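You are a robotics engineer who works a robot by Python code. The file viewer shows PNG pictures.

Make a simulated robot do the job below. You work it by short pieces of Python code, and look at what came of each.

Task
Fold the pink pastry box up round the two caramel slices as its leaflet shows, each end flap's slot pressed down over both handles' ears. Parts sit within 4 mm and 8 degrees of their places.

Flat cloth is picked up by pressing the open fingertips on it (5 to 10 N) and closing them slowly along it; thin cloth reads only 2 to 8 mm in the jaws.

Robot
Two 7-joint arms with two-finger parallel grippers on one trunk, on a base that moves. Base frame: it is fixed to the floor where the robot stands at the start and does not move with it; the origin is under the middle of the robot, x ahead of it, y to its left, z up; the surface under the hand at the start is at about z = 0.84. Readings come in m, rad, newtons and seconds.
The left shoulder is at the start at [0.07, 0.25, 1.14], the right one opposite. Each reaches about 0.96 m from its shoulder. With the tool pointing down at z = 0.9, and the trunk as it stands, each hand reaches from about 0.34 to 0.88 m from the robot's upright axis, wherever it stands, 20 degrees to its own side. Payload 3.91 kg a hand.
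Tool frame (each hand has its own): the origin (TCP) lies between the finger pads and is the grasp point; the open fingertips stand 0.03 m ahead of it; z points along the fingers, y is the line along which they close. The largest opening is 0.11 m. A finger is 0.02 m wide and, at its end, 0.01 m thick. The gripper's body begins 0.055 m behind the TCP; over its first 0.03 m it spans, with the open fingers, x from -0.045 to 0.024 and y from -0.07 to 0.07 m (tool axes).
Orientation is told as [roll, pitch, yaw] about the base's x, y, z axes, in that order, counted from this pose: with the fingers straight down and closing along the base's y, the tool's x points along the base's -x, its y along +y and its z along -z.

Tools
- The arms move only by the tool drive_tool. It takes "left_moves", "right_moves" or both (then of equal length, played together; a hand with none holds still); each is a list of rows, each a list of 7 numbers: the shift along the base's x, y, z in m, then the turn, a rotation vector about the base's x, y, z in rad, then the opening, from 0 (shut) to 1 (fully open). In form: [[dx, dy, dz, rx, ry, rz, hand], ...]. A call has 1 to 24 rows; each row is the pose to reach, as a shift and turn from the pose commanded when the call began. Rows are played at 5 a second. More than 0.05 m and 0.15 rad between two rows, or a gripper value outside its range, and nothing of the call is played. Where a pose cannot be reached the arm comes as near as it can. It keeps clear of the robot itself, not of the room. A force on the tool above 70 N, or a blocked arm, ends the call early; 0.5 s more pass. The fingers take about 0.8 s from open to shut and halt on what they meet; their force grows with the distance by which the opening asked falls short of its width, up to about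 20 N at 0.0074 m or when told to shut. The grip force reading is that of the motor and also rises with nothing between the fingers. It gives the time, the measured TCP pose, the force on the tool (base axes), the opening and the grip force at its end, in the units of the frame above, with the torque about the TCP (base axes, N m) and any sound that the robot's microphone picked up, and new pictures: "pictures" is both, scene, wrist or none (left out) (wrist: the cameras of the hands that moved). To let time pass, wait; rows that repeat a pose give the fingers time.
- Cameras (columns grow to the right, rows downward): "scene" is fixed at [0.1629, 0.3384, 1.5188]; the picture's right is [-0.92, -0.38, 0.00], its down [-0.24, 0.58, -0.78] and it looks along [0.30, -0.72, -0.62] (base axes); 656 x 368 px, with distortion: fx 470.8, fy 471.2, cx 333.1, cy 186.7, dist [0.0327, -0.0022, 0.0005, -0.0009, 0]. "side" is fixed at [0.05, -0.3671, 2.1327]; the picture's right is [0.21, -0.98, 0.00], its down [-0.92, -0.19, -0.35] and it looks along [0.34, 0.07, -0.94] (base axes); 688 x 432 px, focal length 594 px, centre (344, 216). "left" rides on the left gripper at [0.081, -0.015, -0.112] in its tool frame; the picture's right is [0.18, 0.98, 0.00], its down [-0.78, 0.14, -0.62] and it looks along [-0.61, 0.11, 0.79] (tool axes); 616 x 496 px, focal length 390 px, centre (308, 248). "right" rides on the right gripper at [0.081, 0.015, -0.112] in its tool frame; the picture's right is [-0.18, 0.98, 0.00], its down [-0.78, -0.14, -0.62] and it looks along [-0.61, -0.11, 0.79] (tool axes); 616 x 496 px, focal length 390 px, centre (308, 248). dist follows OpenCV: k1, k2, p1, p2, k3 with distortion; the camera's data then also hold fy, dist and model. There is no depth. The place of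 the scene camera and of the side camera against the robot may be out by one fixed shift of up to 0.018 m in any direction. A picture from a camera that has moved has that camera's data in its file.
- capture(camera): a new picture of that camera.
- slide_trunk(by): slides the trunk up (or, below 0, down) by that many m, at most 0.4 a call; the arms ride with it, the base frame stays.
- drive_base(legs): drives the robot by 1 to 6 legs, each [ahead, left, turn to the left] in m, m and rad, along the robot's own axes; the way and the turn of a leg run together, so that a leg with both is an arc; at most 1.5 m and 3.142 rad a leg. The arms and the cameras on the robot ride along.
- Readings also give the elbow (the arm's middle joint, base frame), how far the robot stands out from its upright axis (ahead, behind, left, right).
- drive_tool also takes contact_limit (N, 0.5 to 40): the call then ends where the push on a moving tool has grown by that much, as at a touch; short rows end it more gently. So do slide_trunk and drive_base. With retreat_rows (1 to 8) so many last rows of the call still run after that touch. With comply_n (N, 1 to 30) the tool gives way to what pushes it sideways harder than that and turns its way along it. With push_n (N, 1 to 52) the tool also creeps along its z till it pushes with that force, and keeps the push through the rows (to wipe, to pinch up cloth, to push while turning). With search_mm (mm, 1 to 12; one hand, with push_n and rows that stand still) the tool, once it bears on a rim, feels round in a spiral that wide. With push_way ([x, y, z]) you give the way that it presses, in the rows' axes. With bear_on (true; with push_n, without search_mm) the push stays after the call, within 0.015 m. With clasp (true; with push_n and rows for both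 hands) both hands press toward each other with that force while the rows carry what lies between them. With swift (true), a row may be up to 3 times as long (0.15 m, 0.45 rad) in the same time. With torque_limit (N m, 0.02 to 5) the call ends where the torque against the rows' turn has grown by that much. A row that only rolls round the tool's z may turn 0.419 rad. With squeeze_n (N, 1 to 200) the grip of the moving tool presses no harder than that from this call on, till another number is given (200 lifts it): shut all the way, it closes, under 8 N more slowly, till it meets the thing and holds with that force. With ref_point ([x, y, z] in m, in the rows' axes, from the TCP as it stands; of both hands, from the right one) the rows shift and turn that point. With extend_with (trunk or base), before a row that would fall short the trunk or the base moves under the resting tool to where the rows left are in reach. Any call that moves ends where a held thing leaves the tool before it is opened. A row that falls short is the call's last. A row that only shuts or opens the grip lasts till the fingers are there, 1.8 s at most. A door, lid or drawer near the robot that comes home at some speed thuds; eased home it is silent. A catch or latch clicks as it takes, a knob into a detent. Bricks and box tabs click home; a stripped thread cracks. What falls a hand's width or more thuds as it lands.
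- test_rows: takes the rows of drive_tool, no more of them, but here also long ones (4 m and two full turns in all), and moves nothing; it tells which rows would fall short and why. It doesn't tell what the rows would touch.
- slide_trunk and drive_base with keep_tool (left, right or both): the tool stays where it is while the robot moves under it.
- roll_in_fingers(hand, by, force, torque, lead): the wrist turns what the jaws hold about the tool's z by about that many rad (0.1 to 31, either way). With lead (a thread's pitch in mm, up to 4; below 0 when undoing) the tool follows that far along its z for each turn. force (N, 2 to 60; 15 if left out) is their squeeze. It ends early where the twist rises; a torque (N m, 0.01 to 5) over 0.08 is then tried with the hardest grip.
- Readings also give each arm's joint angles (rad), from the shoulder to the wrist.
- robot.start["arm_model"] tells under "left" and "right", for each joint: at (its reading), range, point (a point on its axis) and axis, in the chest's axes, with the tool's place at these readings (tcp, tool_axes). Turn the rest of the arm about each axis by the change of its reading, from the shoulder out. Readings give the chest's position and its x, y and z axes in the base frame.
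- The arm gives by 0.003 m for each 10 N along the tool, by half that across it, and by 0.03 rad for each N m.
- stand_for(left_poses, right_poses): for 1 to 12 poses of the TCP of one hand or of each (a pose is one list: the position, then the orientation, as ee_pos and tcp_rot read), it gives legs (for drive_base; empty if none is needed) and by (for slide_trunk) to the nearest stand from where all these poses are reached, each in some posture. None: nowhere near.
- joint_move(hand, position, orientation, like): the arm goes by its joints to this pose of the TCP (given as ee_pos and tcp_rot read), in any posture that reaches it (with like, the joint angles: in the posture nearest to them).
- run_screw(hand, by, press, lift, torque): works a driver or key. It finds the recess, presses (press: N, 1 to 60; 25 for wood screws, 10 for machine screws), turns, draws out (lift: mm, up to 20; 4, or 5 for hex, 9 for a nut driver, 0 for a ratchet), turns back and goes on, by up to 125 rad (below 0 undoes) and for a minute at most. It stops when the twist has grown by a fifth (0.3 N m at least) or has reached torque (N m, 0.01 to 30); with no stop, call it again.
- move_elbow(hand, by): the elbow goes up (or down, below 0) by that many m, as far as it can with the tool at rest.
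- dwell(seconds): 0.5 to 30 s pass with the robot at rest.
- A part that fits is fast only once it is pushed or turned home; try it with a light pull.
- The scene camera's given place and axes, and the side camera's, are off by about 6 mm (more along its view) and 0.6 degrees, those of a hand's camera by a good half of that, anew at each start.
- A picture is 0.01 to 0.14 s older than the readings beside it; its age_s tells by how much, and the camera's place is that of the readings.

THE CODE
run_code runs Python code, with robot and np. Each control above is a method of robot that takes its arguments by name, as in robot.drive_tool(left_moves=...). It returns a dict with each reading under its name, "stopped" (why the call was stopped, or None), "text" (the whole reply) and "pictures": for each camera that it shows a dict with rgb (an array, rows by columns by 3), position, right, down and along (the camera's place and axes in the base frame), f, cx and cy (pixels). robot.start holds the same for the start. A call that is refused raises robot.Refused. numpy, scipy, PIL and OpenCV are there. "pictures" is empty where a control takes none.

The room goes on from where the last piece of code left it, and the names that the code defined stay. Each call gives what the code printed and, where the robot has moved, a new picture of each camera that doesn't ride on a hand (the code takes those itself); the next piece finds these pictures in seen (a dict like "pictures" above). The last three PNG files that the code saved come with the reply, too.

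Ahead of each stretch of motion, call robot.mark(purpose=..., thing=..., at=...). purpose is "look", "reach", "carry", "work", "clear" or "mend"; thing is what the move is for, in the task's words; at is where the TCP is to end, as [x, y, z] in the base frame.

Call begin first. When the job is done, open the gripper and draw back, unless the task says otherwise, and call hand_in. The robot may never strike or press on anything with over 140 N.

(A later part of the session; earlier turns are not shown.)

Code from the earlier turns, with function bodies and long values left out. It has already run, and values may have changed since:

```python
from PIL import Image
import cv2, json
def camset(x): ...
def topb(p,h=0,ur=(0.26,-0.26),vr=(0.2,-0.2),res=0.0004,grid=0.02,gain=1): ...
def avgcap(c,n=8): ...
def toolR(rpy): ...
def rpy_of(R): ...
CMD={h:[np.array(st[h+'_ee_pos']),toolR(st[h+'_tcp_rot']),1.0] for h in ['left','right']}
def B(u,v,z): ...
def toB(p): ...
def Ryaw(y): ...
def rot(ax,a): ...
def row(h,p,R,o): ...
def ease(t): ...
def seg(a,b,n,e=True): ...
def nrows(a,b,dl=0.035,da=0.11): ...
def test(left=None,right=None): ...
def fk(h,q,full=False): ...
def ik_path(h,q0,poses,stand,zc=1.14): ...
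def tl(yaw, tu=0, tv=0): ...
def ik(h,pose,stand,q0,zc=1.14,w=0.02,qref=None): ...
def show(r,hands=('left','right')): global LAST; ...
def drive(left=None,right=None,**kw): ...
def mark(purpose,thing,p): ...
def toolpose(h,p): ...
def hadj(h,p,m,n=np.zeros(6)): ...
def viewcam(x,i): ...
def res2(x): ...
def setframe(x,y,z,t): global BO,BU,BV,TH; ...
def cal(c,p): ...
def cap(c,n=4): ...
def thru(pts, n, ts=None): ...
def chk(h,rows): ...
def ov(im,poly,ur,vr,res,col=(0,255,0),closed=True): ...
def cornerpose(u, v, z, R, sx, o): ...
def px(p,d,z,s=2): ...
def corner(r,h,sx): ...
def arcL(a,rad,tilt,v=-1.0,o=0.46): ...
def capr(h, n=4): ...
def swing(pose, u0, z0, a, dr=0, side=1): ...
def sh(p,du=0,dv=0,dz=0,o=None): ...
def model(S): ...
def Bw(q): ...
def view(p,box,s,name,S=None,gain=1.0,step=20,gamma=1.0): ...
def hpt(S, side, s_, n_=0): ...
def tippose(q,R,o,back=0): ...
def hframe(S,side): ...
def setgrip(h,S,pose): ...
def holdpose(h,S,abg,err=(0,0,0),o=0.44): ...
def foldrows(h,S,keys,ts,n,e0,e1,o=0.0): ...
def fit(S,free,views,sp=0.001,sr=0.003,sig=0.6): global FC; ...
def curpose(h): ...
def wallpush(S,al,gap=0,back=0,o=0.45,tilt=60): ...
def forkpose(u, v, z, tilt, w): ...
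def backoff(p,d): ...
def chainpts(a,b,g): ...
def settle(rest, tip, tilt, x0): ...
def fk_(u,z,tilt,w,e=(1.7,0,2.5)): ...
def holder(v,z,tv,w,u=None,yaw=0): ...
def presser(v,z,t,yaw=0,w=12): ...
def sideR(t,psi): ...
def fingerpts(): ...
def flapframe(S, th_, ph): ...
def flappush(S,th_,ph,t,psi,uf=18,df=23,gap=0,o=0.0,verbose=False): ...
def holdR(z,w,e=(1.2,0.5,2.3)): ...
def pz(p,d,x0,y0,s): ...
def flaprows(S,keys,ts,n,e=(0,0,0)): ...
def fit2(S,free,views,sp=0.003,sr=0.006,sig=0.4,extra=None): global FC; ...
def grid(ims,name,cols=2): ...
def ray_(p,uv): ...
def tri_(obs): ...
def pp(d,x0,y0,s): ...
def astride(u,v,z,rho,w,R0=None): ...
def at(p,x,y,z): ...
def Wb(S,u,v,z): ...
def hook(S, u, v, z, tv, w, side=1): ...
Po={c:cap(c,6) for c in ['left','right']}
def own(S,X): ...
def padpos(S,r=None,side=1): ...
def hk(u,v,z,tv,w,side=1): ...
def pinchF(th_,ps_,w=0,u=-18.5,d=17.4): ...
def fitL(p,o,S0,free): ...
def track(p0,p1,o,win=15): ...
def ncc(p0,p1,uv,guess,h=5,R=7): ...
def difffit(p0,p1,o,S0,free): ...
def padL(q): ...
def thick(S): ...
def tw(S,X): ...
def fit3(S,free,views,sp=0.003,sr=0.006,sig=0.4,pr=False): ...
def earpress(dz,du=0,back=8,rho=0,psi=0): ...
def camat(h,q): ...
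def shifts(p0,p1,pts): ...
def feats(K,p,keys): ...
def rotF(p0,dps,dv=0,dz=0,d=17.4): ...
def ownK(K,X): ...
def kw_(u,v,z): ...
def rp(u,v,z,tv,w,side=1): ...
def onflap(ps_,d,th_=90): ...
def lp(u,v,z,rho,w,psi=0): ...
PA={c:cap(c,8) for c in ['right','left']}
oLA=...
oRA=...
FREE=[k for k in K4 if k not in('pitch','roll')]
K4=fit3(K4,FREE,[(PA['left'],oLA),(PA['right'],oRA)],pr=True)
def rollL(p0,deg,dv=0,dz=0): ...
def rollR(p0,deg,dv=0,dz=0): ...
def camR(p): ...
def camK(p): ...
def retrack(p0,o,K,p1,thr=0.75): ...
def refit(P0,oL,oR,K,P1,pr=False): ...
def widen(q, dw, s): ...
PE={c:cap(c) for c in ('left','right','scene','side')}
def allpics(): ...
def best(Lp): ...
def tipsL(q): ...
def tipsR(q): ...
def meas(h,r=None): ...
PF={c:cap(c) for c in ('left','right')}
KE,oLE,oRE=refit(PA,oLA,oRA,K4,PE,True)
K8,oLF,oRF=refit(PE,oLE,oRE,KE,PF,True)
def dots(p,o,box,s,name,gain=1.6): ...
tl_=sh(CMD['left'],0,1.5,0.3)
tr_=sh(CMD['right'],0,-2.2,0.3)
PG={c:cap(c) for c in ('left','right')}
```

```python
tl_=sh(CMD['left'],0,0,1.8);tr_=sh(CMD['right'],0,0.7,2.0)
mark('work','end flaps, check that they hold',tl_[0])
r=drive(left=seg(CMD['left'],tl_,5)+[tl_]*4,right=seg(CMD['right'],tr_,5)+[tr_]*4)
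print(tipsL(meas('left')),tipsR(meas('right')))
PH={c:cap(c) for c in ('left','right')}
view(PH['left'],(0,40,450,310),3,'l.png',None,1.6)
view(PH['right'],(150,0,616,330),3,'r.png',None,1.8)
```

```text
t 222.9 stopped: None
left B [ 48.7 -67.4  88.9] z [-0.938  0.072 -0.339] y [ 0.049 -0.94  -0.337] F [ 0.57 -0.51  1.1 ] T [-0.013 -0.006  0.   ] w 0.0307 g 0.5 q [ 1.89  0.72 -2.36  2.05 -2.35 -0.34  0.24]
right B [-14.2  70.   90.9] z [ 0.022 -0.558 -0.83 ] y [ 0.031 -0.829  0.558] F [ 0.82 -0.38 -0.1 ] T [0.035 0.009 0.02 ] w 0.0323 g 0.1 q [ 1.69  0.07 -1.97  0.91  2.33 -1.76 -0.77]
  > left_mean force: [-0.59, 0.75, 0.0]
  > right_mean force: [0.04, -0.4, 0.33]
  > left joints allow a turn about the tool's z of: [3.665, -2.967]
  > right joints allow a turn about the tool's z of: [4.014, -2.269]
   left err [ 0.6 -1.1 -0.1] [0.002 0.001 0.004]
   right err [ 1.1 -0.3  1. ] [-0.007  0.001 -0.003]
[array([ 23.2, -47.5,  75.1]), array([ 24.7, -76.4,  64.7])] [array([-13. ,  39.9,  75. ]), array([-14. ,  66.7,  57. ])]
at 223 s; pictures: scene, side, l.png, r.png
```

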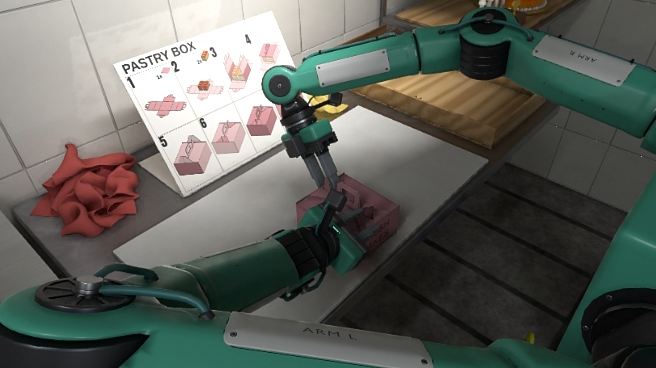

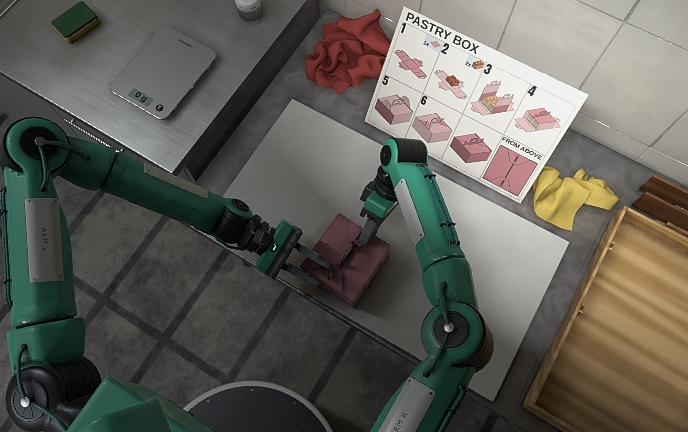

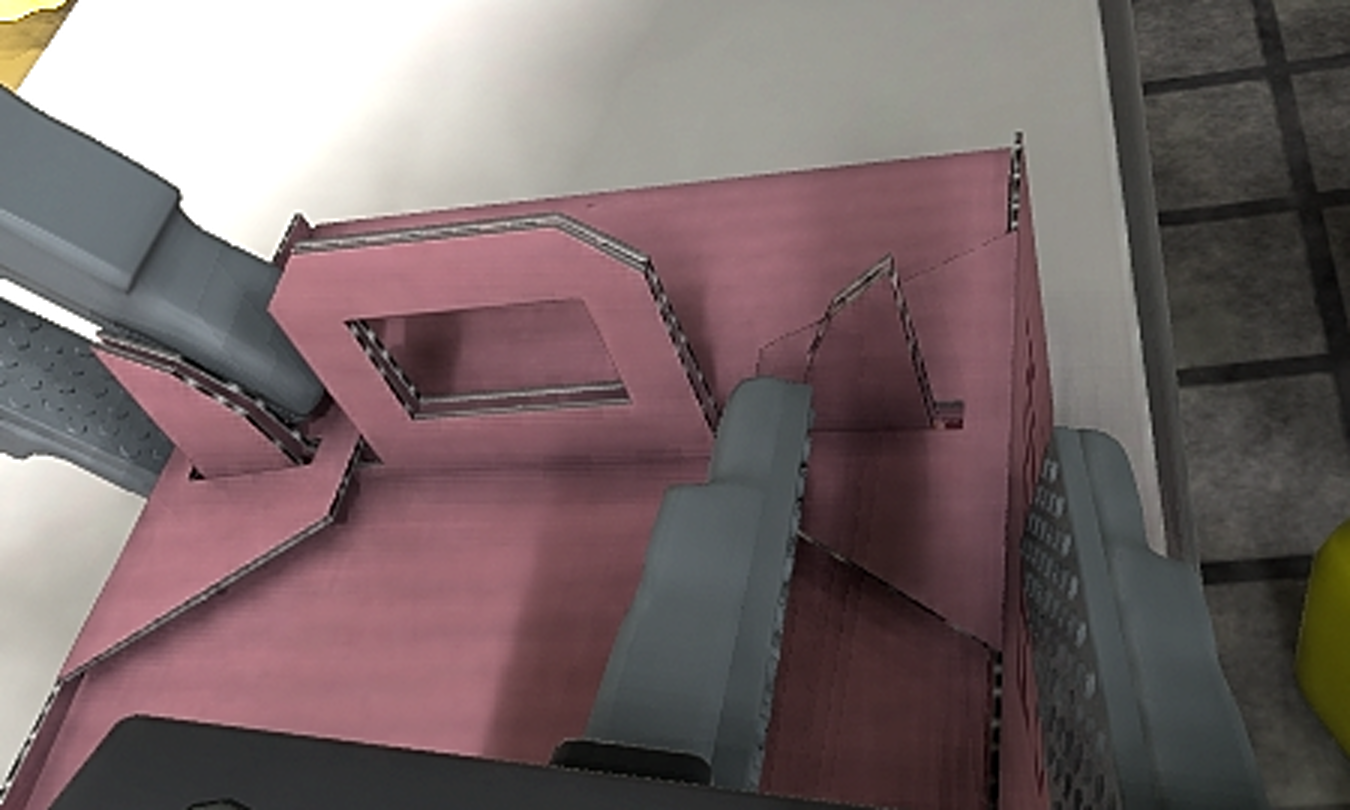

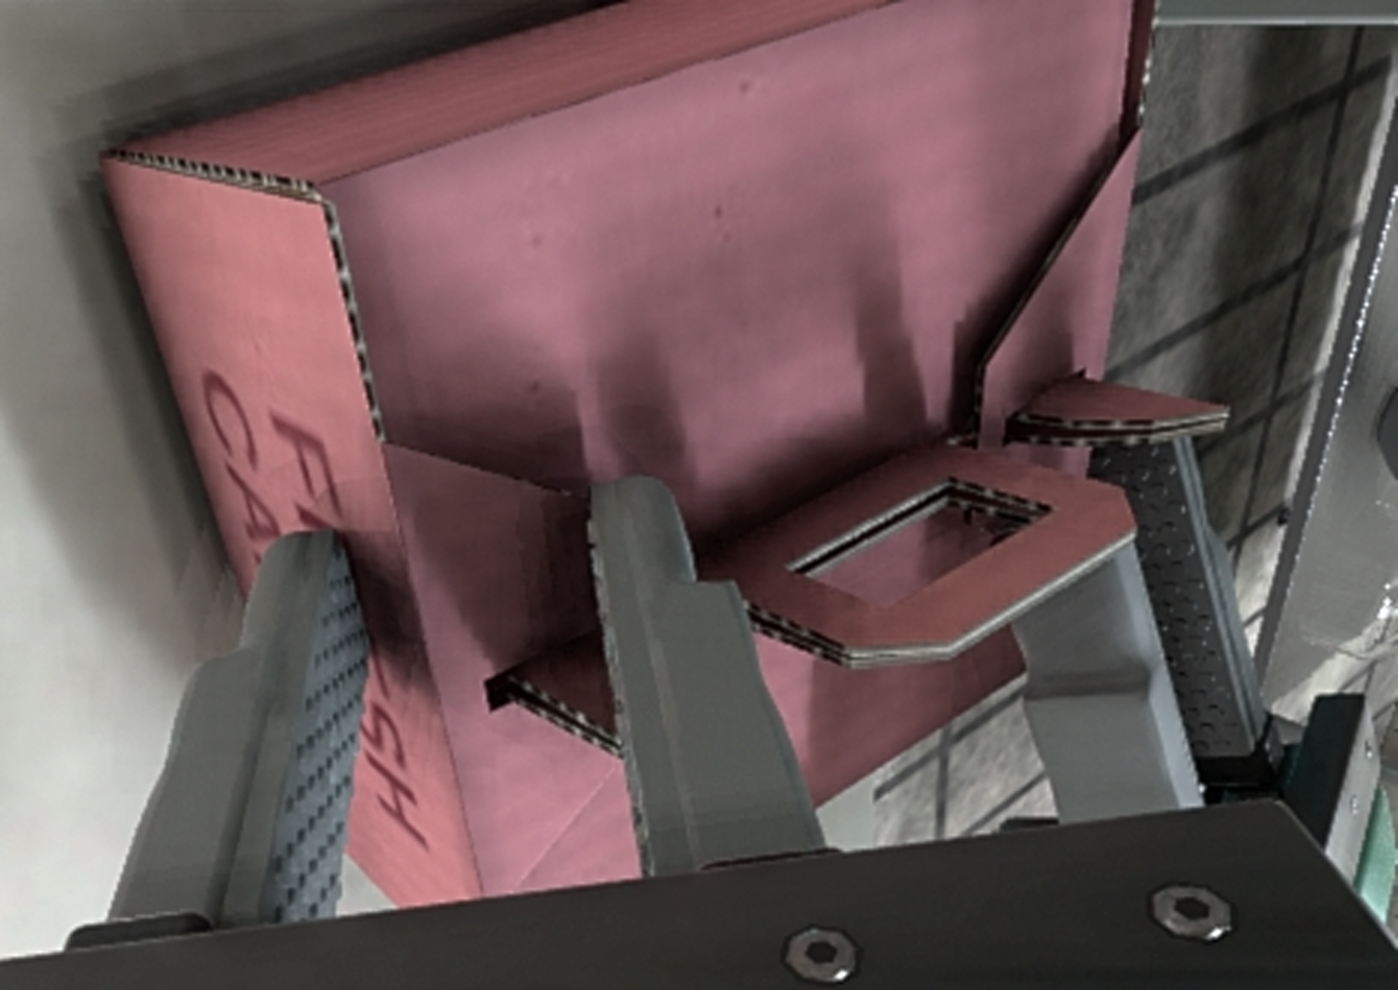

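```python
oLH=pp({('top',1,1,1):(296,252),('ch',1,1,1):(269,307),('top',1,-1,1):(553,226),('ch',1,-1,1):(643,268),('hole0',1,1,1):(412,419),('hole0',1,-1,1):(632,403),('hole1',1,1,1):(346,319),('hole1',1,-1,1):(584,298),('ear',1,1,1):(95,349),('ear',1,-1,1):(888,265),('s0',1,1,1):(189,480),('s1',1,1,1):(309,463),('s1',-1,1,1):(320,439),('ft',1,1,1):(331,515),('fb',1,1,1):(62,677),('ft',-1,-1,1):(761,349),('s0',-1,-1,1):(964,401),('s0',1,-1,1):(962,428),('fb',-1,-1,1):(1013,232),('fb',1,-1,1):(998,650),('ew',-1,-1,0):(1019,131),('w',-1,-1,1):(1010,149),('ew',-1,1,0):(298,214)},0,40,3)
oRH=pp({('ew',-1,1,0):(328,203),('fb',-1,1,1):(385,442),('s0',-1,1,1):(485,681),('s0',1,1,1):(490,711),('hole0',-1,1,1):(787,570),('hole0',-1,-1,1):(950,477),('hole1',-1,-1,1):(1053,509),('ch',-1,1,1):(849,652),('top',-1,1,1):(950,646),('top',-1,-1,1):(1135,533),('fb',-1,-1,1):(1140,129),('ft',-1,-1,1):(985,366),('s0',-1,-1,1):(1084,369),('s1',-1,-1,1):(1005,419),('ear',-1,-1,1):(1229,408),('b',-1,1,1):(101,155)},150,0,3)
KH=fit3(K8,FREE,[(PH['left'],oLH),(PH['right'],oRH)],pr=True)
for P_ in (PG,PF,PE): refit(PH,oLH,oRH,KH,P_,False)
```

```text
rms 1.04 {'du': '2.7+-2.1', 'dv': '-3.7+-2.2', 'dz': '-1.5+-2.2', 'yaw': '-3.1+-0.2', 'uL': '1.4+-0.4', 'uR': '2.6+-0.3', 'zL': '71.2+-0.3', 'zR': '72.4+-0.3', 'gL': '96.8+-0.6', 'gR': '90.1+-0.5', 'eN': '89.0+-0.2', 'fN': '174.6+-0.3', 'eF': '90.6+-0.2', 'fF': '174.5+-0.4'} [-0.3 -0.1 -0.3  1.  -1.  -0.3  0.3  0.1  0.3 -1.3  0.9  0.1]
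[(('top', 1, 1, 1), [-1.4, 0.2]), (('ch', 1, 1, 1), [1.5, 1.5]), (('top', 1, -1, 1), [1.3, -0.7]), (('ch', 1, -1, 1), [0.7, 2.4]), (('hole1', 1, 1, 1), [-1.6, -1.6]), (('hole1', 1, -1, 1), [-1.1, -2.2]), (('ear', 1, 1, 1), [0.1, -1.4]), (('ear', 1, -1, 1), [-1.5, 1.8]), (('s1', 1, 1, 1), [1.9, -0.0]), (('s1', -1, 1, 1), [2.0, -0.8]), (('ft', 1, 1, 1), [-1.7, 0.0]), (('fb', 1, 1, 1), [-0.8, 0.9]), (('s0', 1, 1, 1), [1.0, 0.5]), (('hole0', -1, 1, 1), [-2.1, -0.7]), (('hole1', -1, -1, 1), [4.2, 1.2]), (('top', -1, -1, 1), [1.1, -0.8]), (('ear', -1, -1, 1), [-0.7, 1.1]), (('b', -1, 1, 1), [1.0, -1.0])]
10 23 15 16
rms 0.78 {'du': '4.0+-2.2', 'dv': '-3.5+-2.2', 'dz': '-1.0+-2.1', 'yaw': '-3.0+-0.2', 'uL': '0.3+-9.9', 'uR': '2.7+-0.2', 'zL': '69.1+-1.1', 'zR': '69.9+-0.3', 'gL': '97.6+-17.3', 'gR': '89.8+-0.4', 'eN': '89.0+-0.2', 'fN': '178.3+-0.3', 'eF': '91.2+-0.2', 'fF': '181.3+-1.9'} [-0.2 -0.3 -0.   1.1 -0.9 -0.1  0.2  0.3 -0.  -1.5  0.7 -0. ]
19 23 15 16
rms 1.02 {'du': '3.3+-2.2', 'dv': '-3.9+-2.1', 'dz': '-0.6+-2.2', 'yaw': '-3.1+-0.2', 'uL': '1.6+-0.4', 'uR': '2.6+-0.3', 'zL': '68.6+-0.3', 'zR': '70.2+-0.3', 'gL': '97.3+-0.6', 'gR': '89.9+-0.4', 'eN': '88.1+-0.2', 'fN': '179.1+-0.3', 'eF': '89.5+-0.2', 'fF': '178.9+-0.4'} [ 0.  -0.4 -0.3  0.5 -0.8 -0.2 -0.   0.4  0.3 -1.9  1.   0.1]
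6 23 15 16
rms 1.12 {'du': '3.5+-2.3', 'dv': '-5.2+-2.2', 'dz': '1.1+-2.2', 'yaw': '-3.0+-0.3', 'uL': '1.4+-20.0', 'uR': '1.9+-0.3', 'zL': '71.2+-20.0', 'zR': '67.0+-0.4', 'gL': '96.8+-20.0', 'gR': '90.7+-0.5', 'eN': '88.9+-0.3', 'fN': '181.2+-0.4', 'eF': '88.9+-0.2', 'fF': '190.6+-2.0'} [ 0.  -0.7 -0.3 -0.7 -0.1  0.2 -0.   0.7  0.3 -2.7  1.6 -0.4]
at 223 s; pictures: none, as the robot has not moved
```

```python
tl_=sh(CMD['left'],0,-0.5,3.0);tr_=sh(CMD['right'],0,0.5,3.0)
mark('work','end flaps, check that they hold',tl_[0])
r=drive(left=seg(CMD['left'],tl_,5)+[tl_]*4,right=seg(CMD['right'],tr_,5)+[tr_]*4)
print(tipsL(meas('left')),tipsR(meas('right')))
PI={c:cap(c) for c in ('left','right')}
view(PI['left'],(0,40,450,310),3,'l.png',None,1.6)
view(PI['right'],(150,0,616,330),3,'r.png',None,1.8)
KI,oLI,oRI=refit(PH,oLH,oRH,KH,PI,False)
```

```text
t 224.8 stopped: None
left B [ 49.  -67.3  91.5] z [-0.938  0.072 -0.339] y [ 0.049 -0.94  -0.337] F [-0.83 -1.83  0.2 ] T [ 0.035  0.009 -0.02 ] w 0.0311 g 0.6 q [ 1.9   0.72 -2.36  2.05 -2.35 -0.35  0.25]
right B [-13.7  70.   93.7] z [ 0.022 -0.558 -0.83 ] y [ 0.031 -0.829  0.558] F [-0.22  0.29 -0.4 ] T [-0.032 -0.031 -0.01 ] w 0.0323 g 0.1 q [ 1.69  0.07 -1.96  0.91  2.33 -1.76 -0.77]
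  > left_mean force: [-1.29, 0.41, 0.08]
  > right_mean force: [0.16, -0.06, -0.3]
  > left joints allow a turn about the tool's z of: [3.665, -2.967]
  > right joints allow a turn about the tool's z of: [4.014, -2.269]
   left err [ 0.9 -0.5 -0.5] [0.002 0.001 0.004]
   right err [ 1.6 -0.9  0.8] [-0.007  0.001 -0.003]
[array([ 23.5, -47.2,  77.8]), array([ 25.1, -76.5,  67.3])] [array([-12.5,  39.9,  77.8]), array([-13.5,  66.6,  59.8])]
21 23 16 16
rms 1.24 {'du': '3.2+-2.2', 'dv': '-3.7+-2.1', 'dz': '-1.5+-2.1', 'yaw': '-3.0+-0.2', 'uL': '2.3+-0.5', 'uR': '2.3+-0.2', 'zL': '71.3+-0.3', 'zR': '73.1+-0.3', 'gL': '100.2+-0.7', 'gR': '85.9+-0.4', 'eN': '88.9+-0.2', 'fN': '169.8+-0.4', 'eF': '90.4+-0.2', 'fF': '166.6+-0.6'} [-0.  -0.3 -0.   0.5 -0.4 -0.4  0.   0.3  0.  -1.1  0.6  0.3]
at 225 s; pictures: scene, side, l.png, r.png
```

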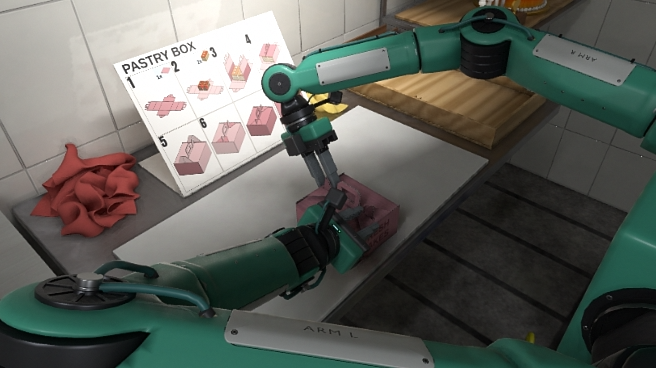

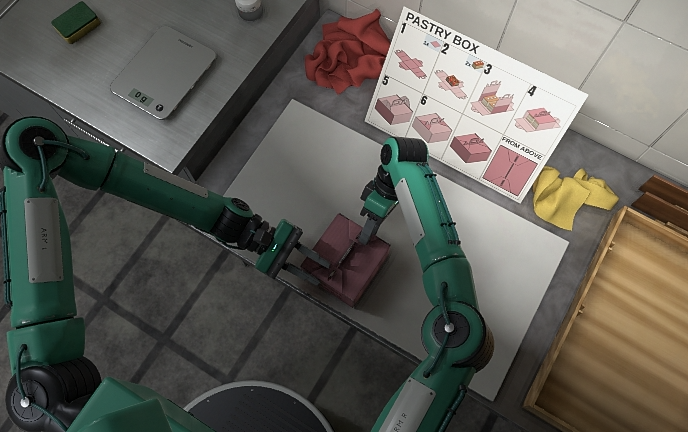

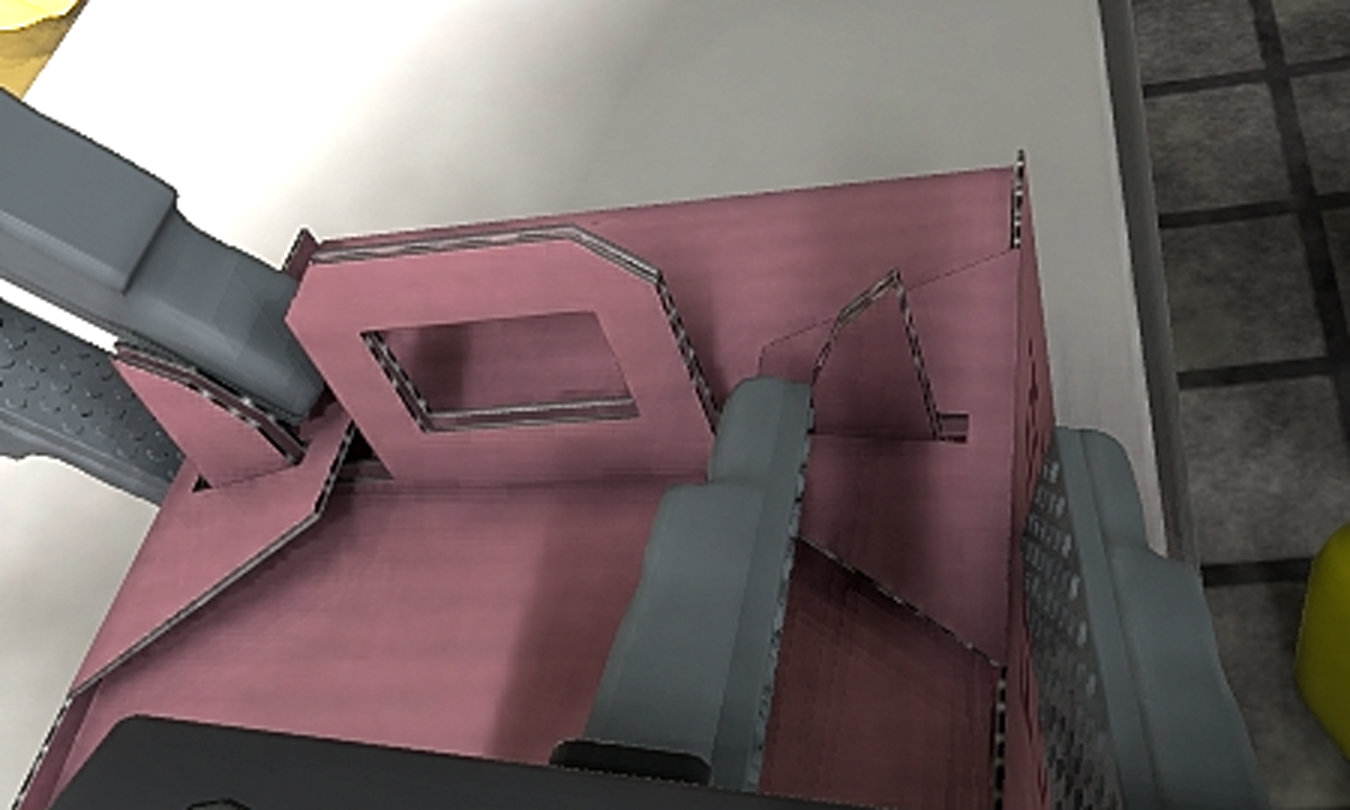

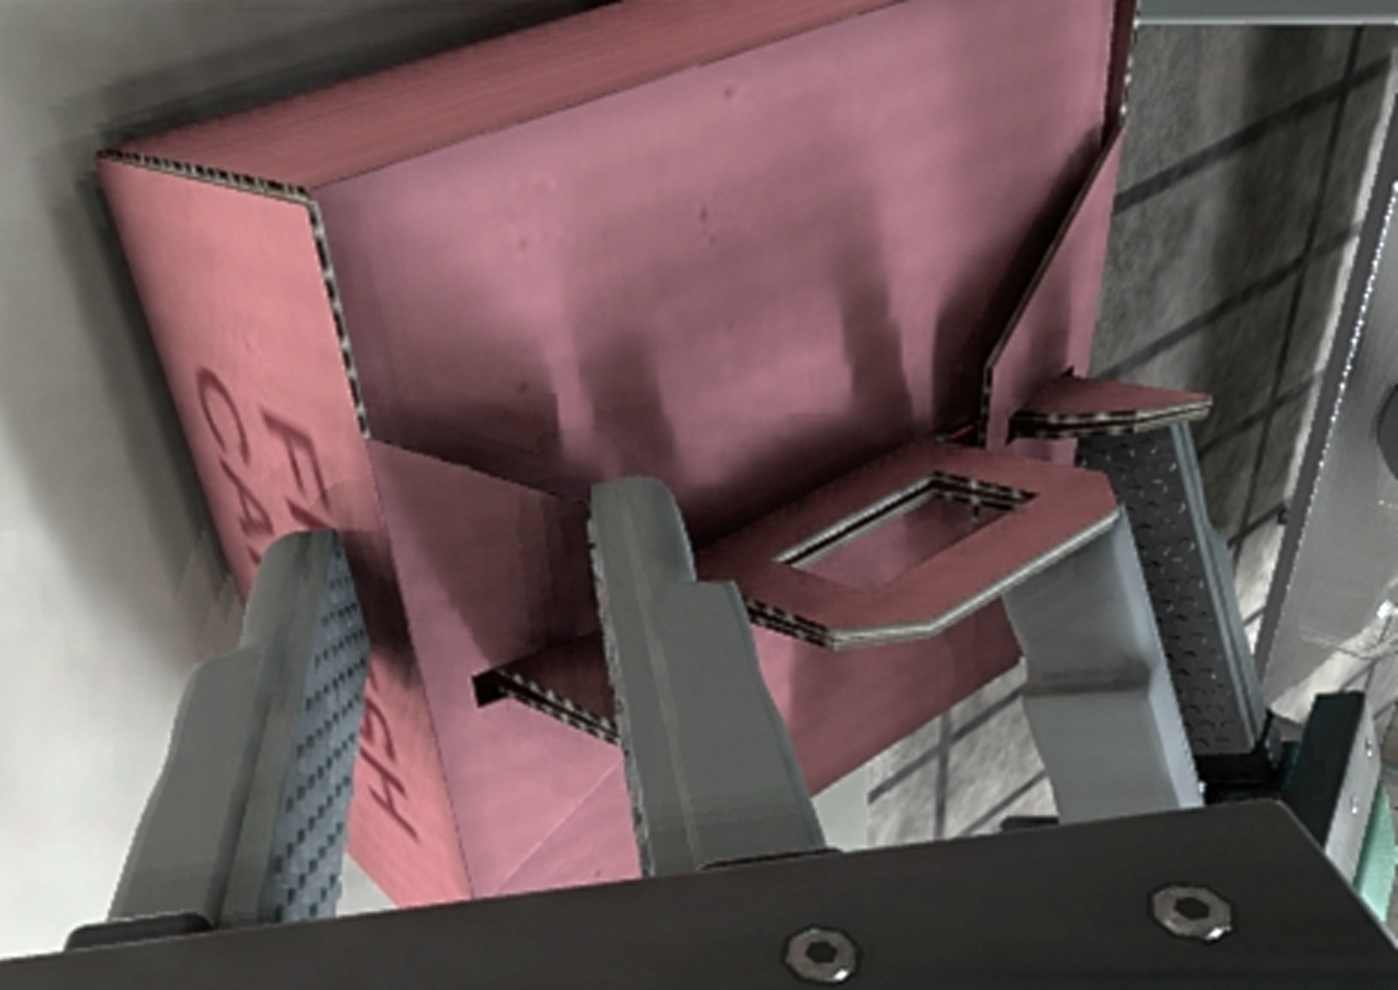

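```python
names=[k for k,v in list(globals().items()) if isinstance(v,dict) and any(isinstance(vv,dict) and 'rgb' in vv for vv in list(v.values())) and k not in ('pics','AP','v','seen','P_')]
for k in names:
    d=globals()[k];print(k,{c:toB(d[c]['position']).round().astype(int).tolist() if c in('left','right') else '' for c in d})
```

```text
P {'scene': '', 'side': '', 'left': [215, -54, 433], 'right': [-163, 8, 451]}
C0 {'side': '', 'scene': '', 'left': [214, -54, 433], 'right': [-163, 8, 451]}
P1 {'side': '', 'scene': '', 'left': [212, -56, 435], 'right': [-443, -217, 451]}
P2 {'right': [-201, 44, 383]}
P3 {'left': [279, 25, 221], 'right': [-201, 65, 217]}
P4 {'left': [278, 24, 150], 'right': [-204, 70, 152]}
P5 {'left': [-49, 13, 161], 'right': [-281, -13, 185]}
P6 {'left': [210, 14, 181], 'right': [-111, -12, 163]}
P7 {'side': '', 'scene': '', 'left': [210, 14, 181], 'right': [-353, -14, 119]}
P8 {'left': [59, 14, 157]}
Pa {'side': '', 'scene': '', 'left': [300, 10, 205], 'right': [-57, -13, 270]}
Pb {'side': '', 'scene': '', 'left': [300, 10, 204], 'right': [-55, -13, 269]}
Pc {'left': [300, 13, 205], 'right': [-393, -12, 90]}
Pd {'side': '', 'scene': '', 'left': [275, 15, 184], 'right': [-367, -9, 68]}
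Pe {'left': [126, -35, 202], 'right': [18, -87, 207]}
Pq {'right': [-93, -2, 214], 'left': [125, -100, 198]}
Pf {'left': [126, -41, 208], 'right': [18, -87, 210]}
Pg {'left': [124, -78, 203], 'right': [18, -87, 209]}
Ph {'left': [125, -81, 198], 'right': [18, -87, 207]}
Pi {'left': [124, -81, 203], 'right': [18, -87, 212]}
Pj {'left': [125, -96, 202], 'right': [19, -86, 210]}
Pk {'left': [124, -80, 203], 'right': [19, -85, 214]}
Pm {'left': [123, -85, 211], 'right': [19, -85, 214]}
Pn {'left': [123, -85, 211], 'right': [19, -85, 214]}
Ps {'side': '', 'scene': ''}
Po {'left': [123, -85, 211], 'right': [-83, 151, 161]}
Pp {'right': [-93, -2, 215], 'left': [124, -99, 203]}
Pr {'right': [-94, 12, 220], 'left': [127, -102, 195]}
Pt {'right': [-94, 12, 220], 'left': [122, -91, 201]}
Pu {'right': [-93, 12, 220], 'left': [96, -76, 234]}
Pv {'right': [-93, 11, 220], 'left': [97, -77, 231]}
Pw {'right': [-94, 12, 218], 'left': [97, -77, 230]}
Px {'right': [-94, -18, 206], 'left': [98, -76, 226]}
Py {'right': [-95, 44, 222], 'left': [98, -76, 226]}
Pz {'right': [-97, 111, 191], 'left': [98, -76, 226]}
PA {'right': [-98, 110, 192], 'left': [126, -82, 198]}
PB {'right': [-96, 120, 189], 'left': [126, -91, 199]}
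PC {'right': [-97, 139, 179], 'left': [124, -106, 198]}
PD {'right': [-96, 122, 188], 'left': [125, -94, 198]}
PE {'left': [125, -94, 198], 'right': [-96, 122, 188], 'scene': '', 'side': ''}
PF {'left': [124, -91, 201], 'right': [-96, 121, 189]}
PG {'left': [124, -89, 201], 'right': [-95, 118, 189]}
PH {'left': [124, -89, 203], 'right': [-96, 119, 190]}
PI {'left': [125, -89, 205], 'right': [-96, 119, 194]}
at 225 s; pictures: none, as the robot has not moved
```

```python
def tile(items,name,cols=3,s=2,gain=1.7):
    ims=[]
    for k,c,box in items:
        p=globals()[k][c];x0,y0,x1,y1=box
        a=cv2.resize(np.clip(p['rgb'][y0:y1,x0:x1]*gain,0,255).astype(np.uint8),None,fx=s,fy=s,interpolation=cv2.INTER_CUBIC).copy()
        cv2.putText(a,k+' '+c,(5,20),0,0.7,(255,255,0),2);ims.append(a)
    h=max(a.shape[0] for a in ims);w=max(a.shape[1] for a in ims)
    rows=(len(ims)+cols-1)//cols;out=np.zeros((rows*h,cols*w,3),np.uint8)
    for i,a in enumerate(ims): out[i//cols*h:i//cols*h+a.shape[0],i%cols*w:i%cols*w+a.shape[1]]=a
    Image.fromarray(out).save(name)
tile([(k,'left',(60,40,420,300)) for k in ('Pg','Ph','Pi','Pj','Pk','Pm')],'a.png',3,1.6)
tile([(k,'left',(60,40,420,300)) for k in ('Po','Pp','Pq','Pr','Pt','Pu')],'b.png',3,1.6)
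tile([(k,'left',(60,40,420,300)) for k in ('Pv','Pw','Px','Py','Pz','PA')],'c.png',3,1.6)
```

```text
at 225 s; pictures: a.png, b.png, c.png
```

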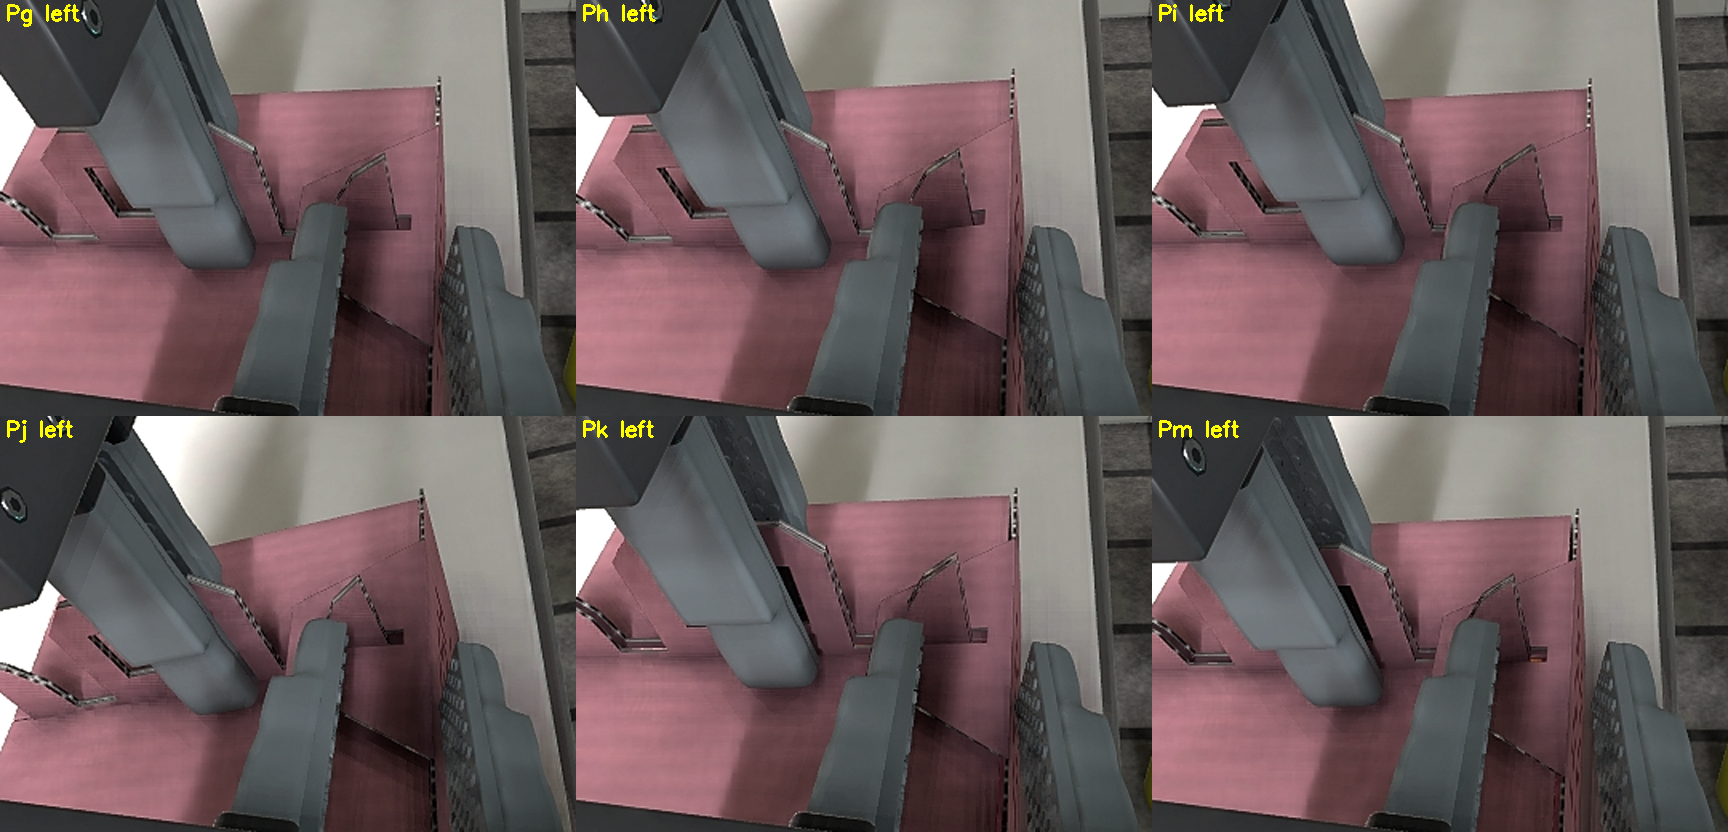

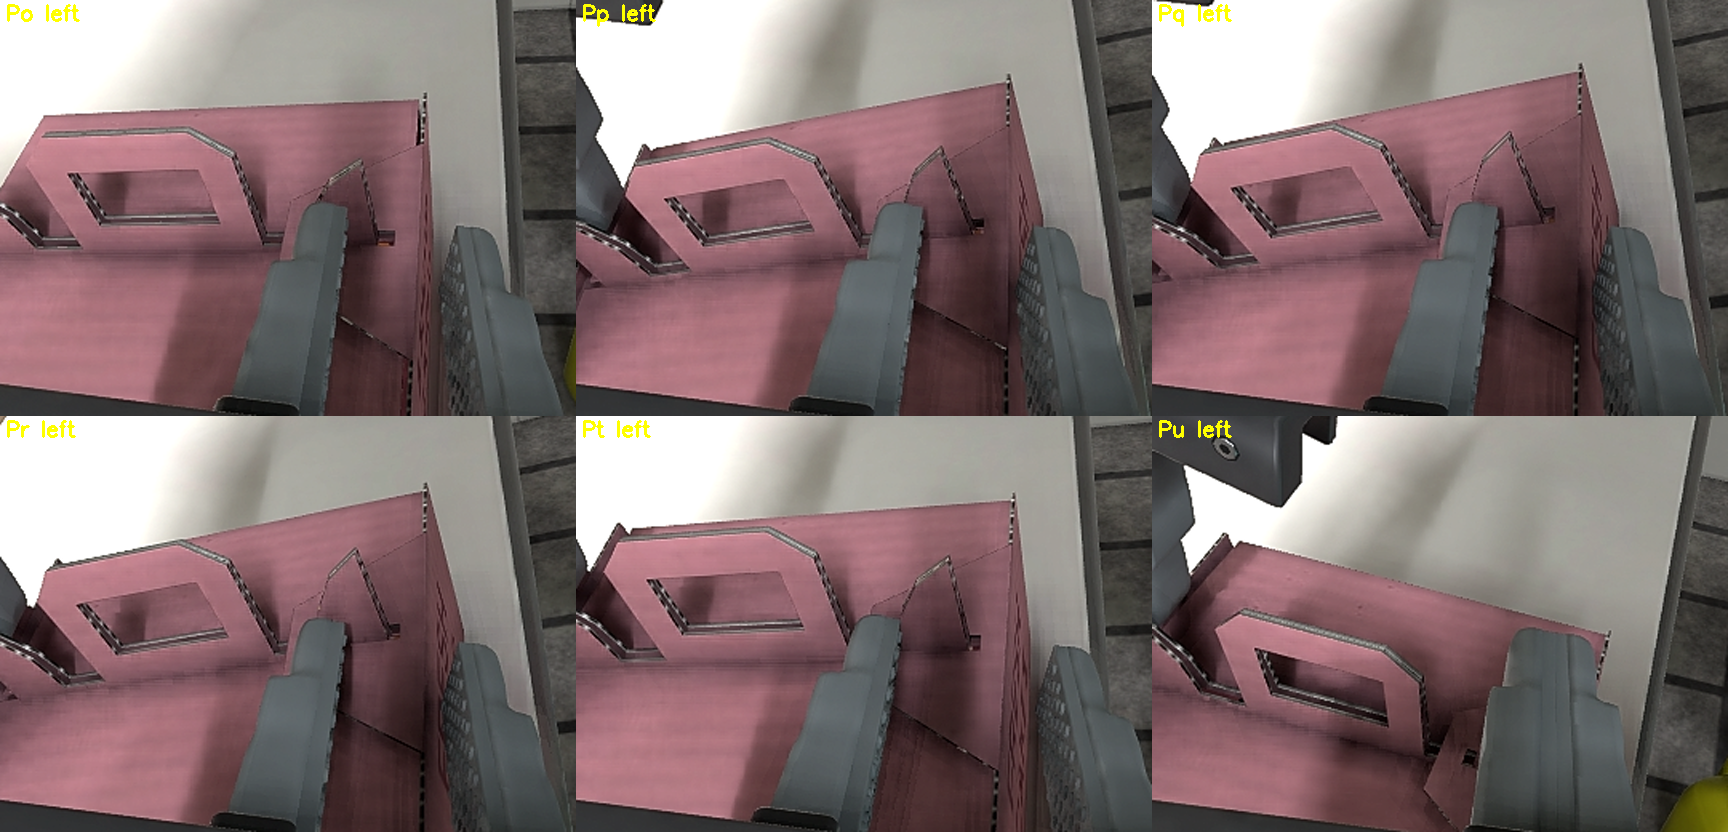

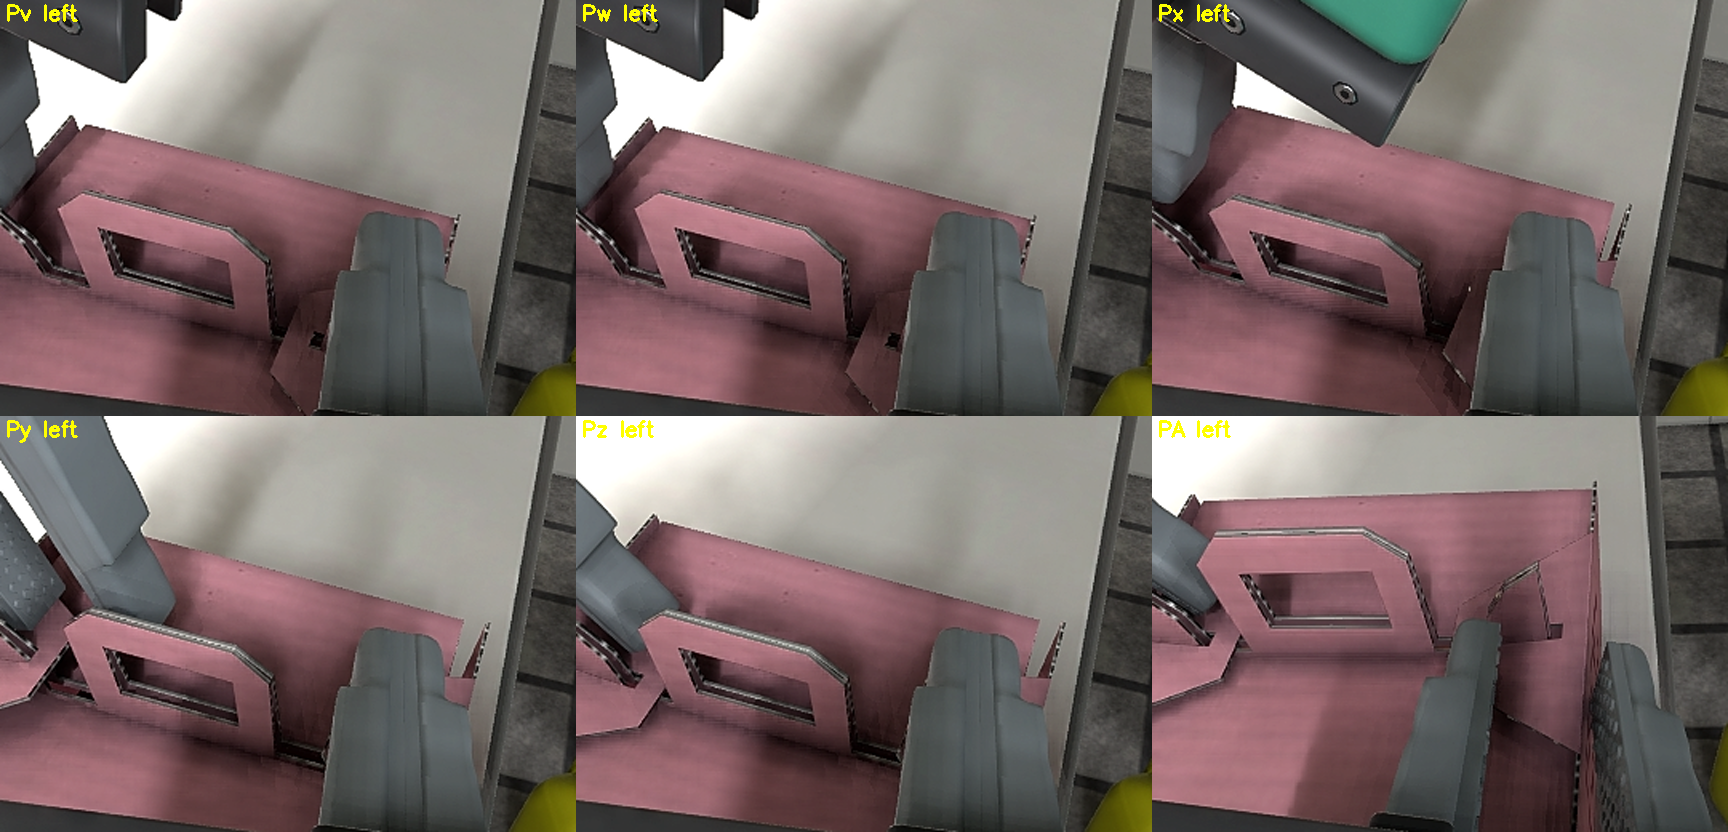

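```python
tile([(k,'left',(220,80,400,260)) for k in ('Pk','Pm','Po','Pt','PG','PH')],'a.png',3,3.2,2.0)
view(Po['right'],(0,0,616,400),2.4,'b.png',None,1.7)
tile([(k,'right',(200,0,616,330)) for k in ('Pk','Pm','Pt','Pv')],'c.png',2,1.9,1.8)
```

```text
at 225 s; pictures: a.png, b.png, c.png
```

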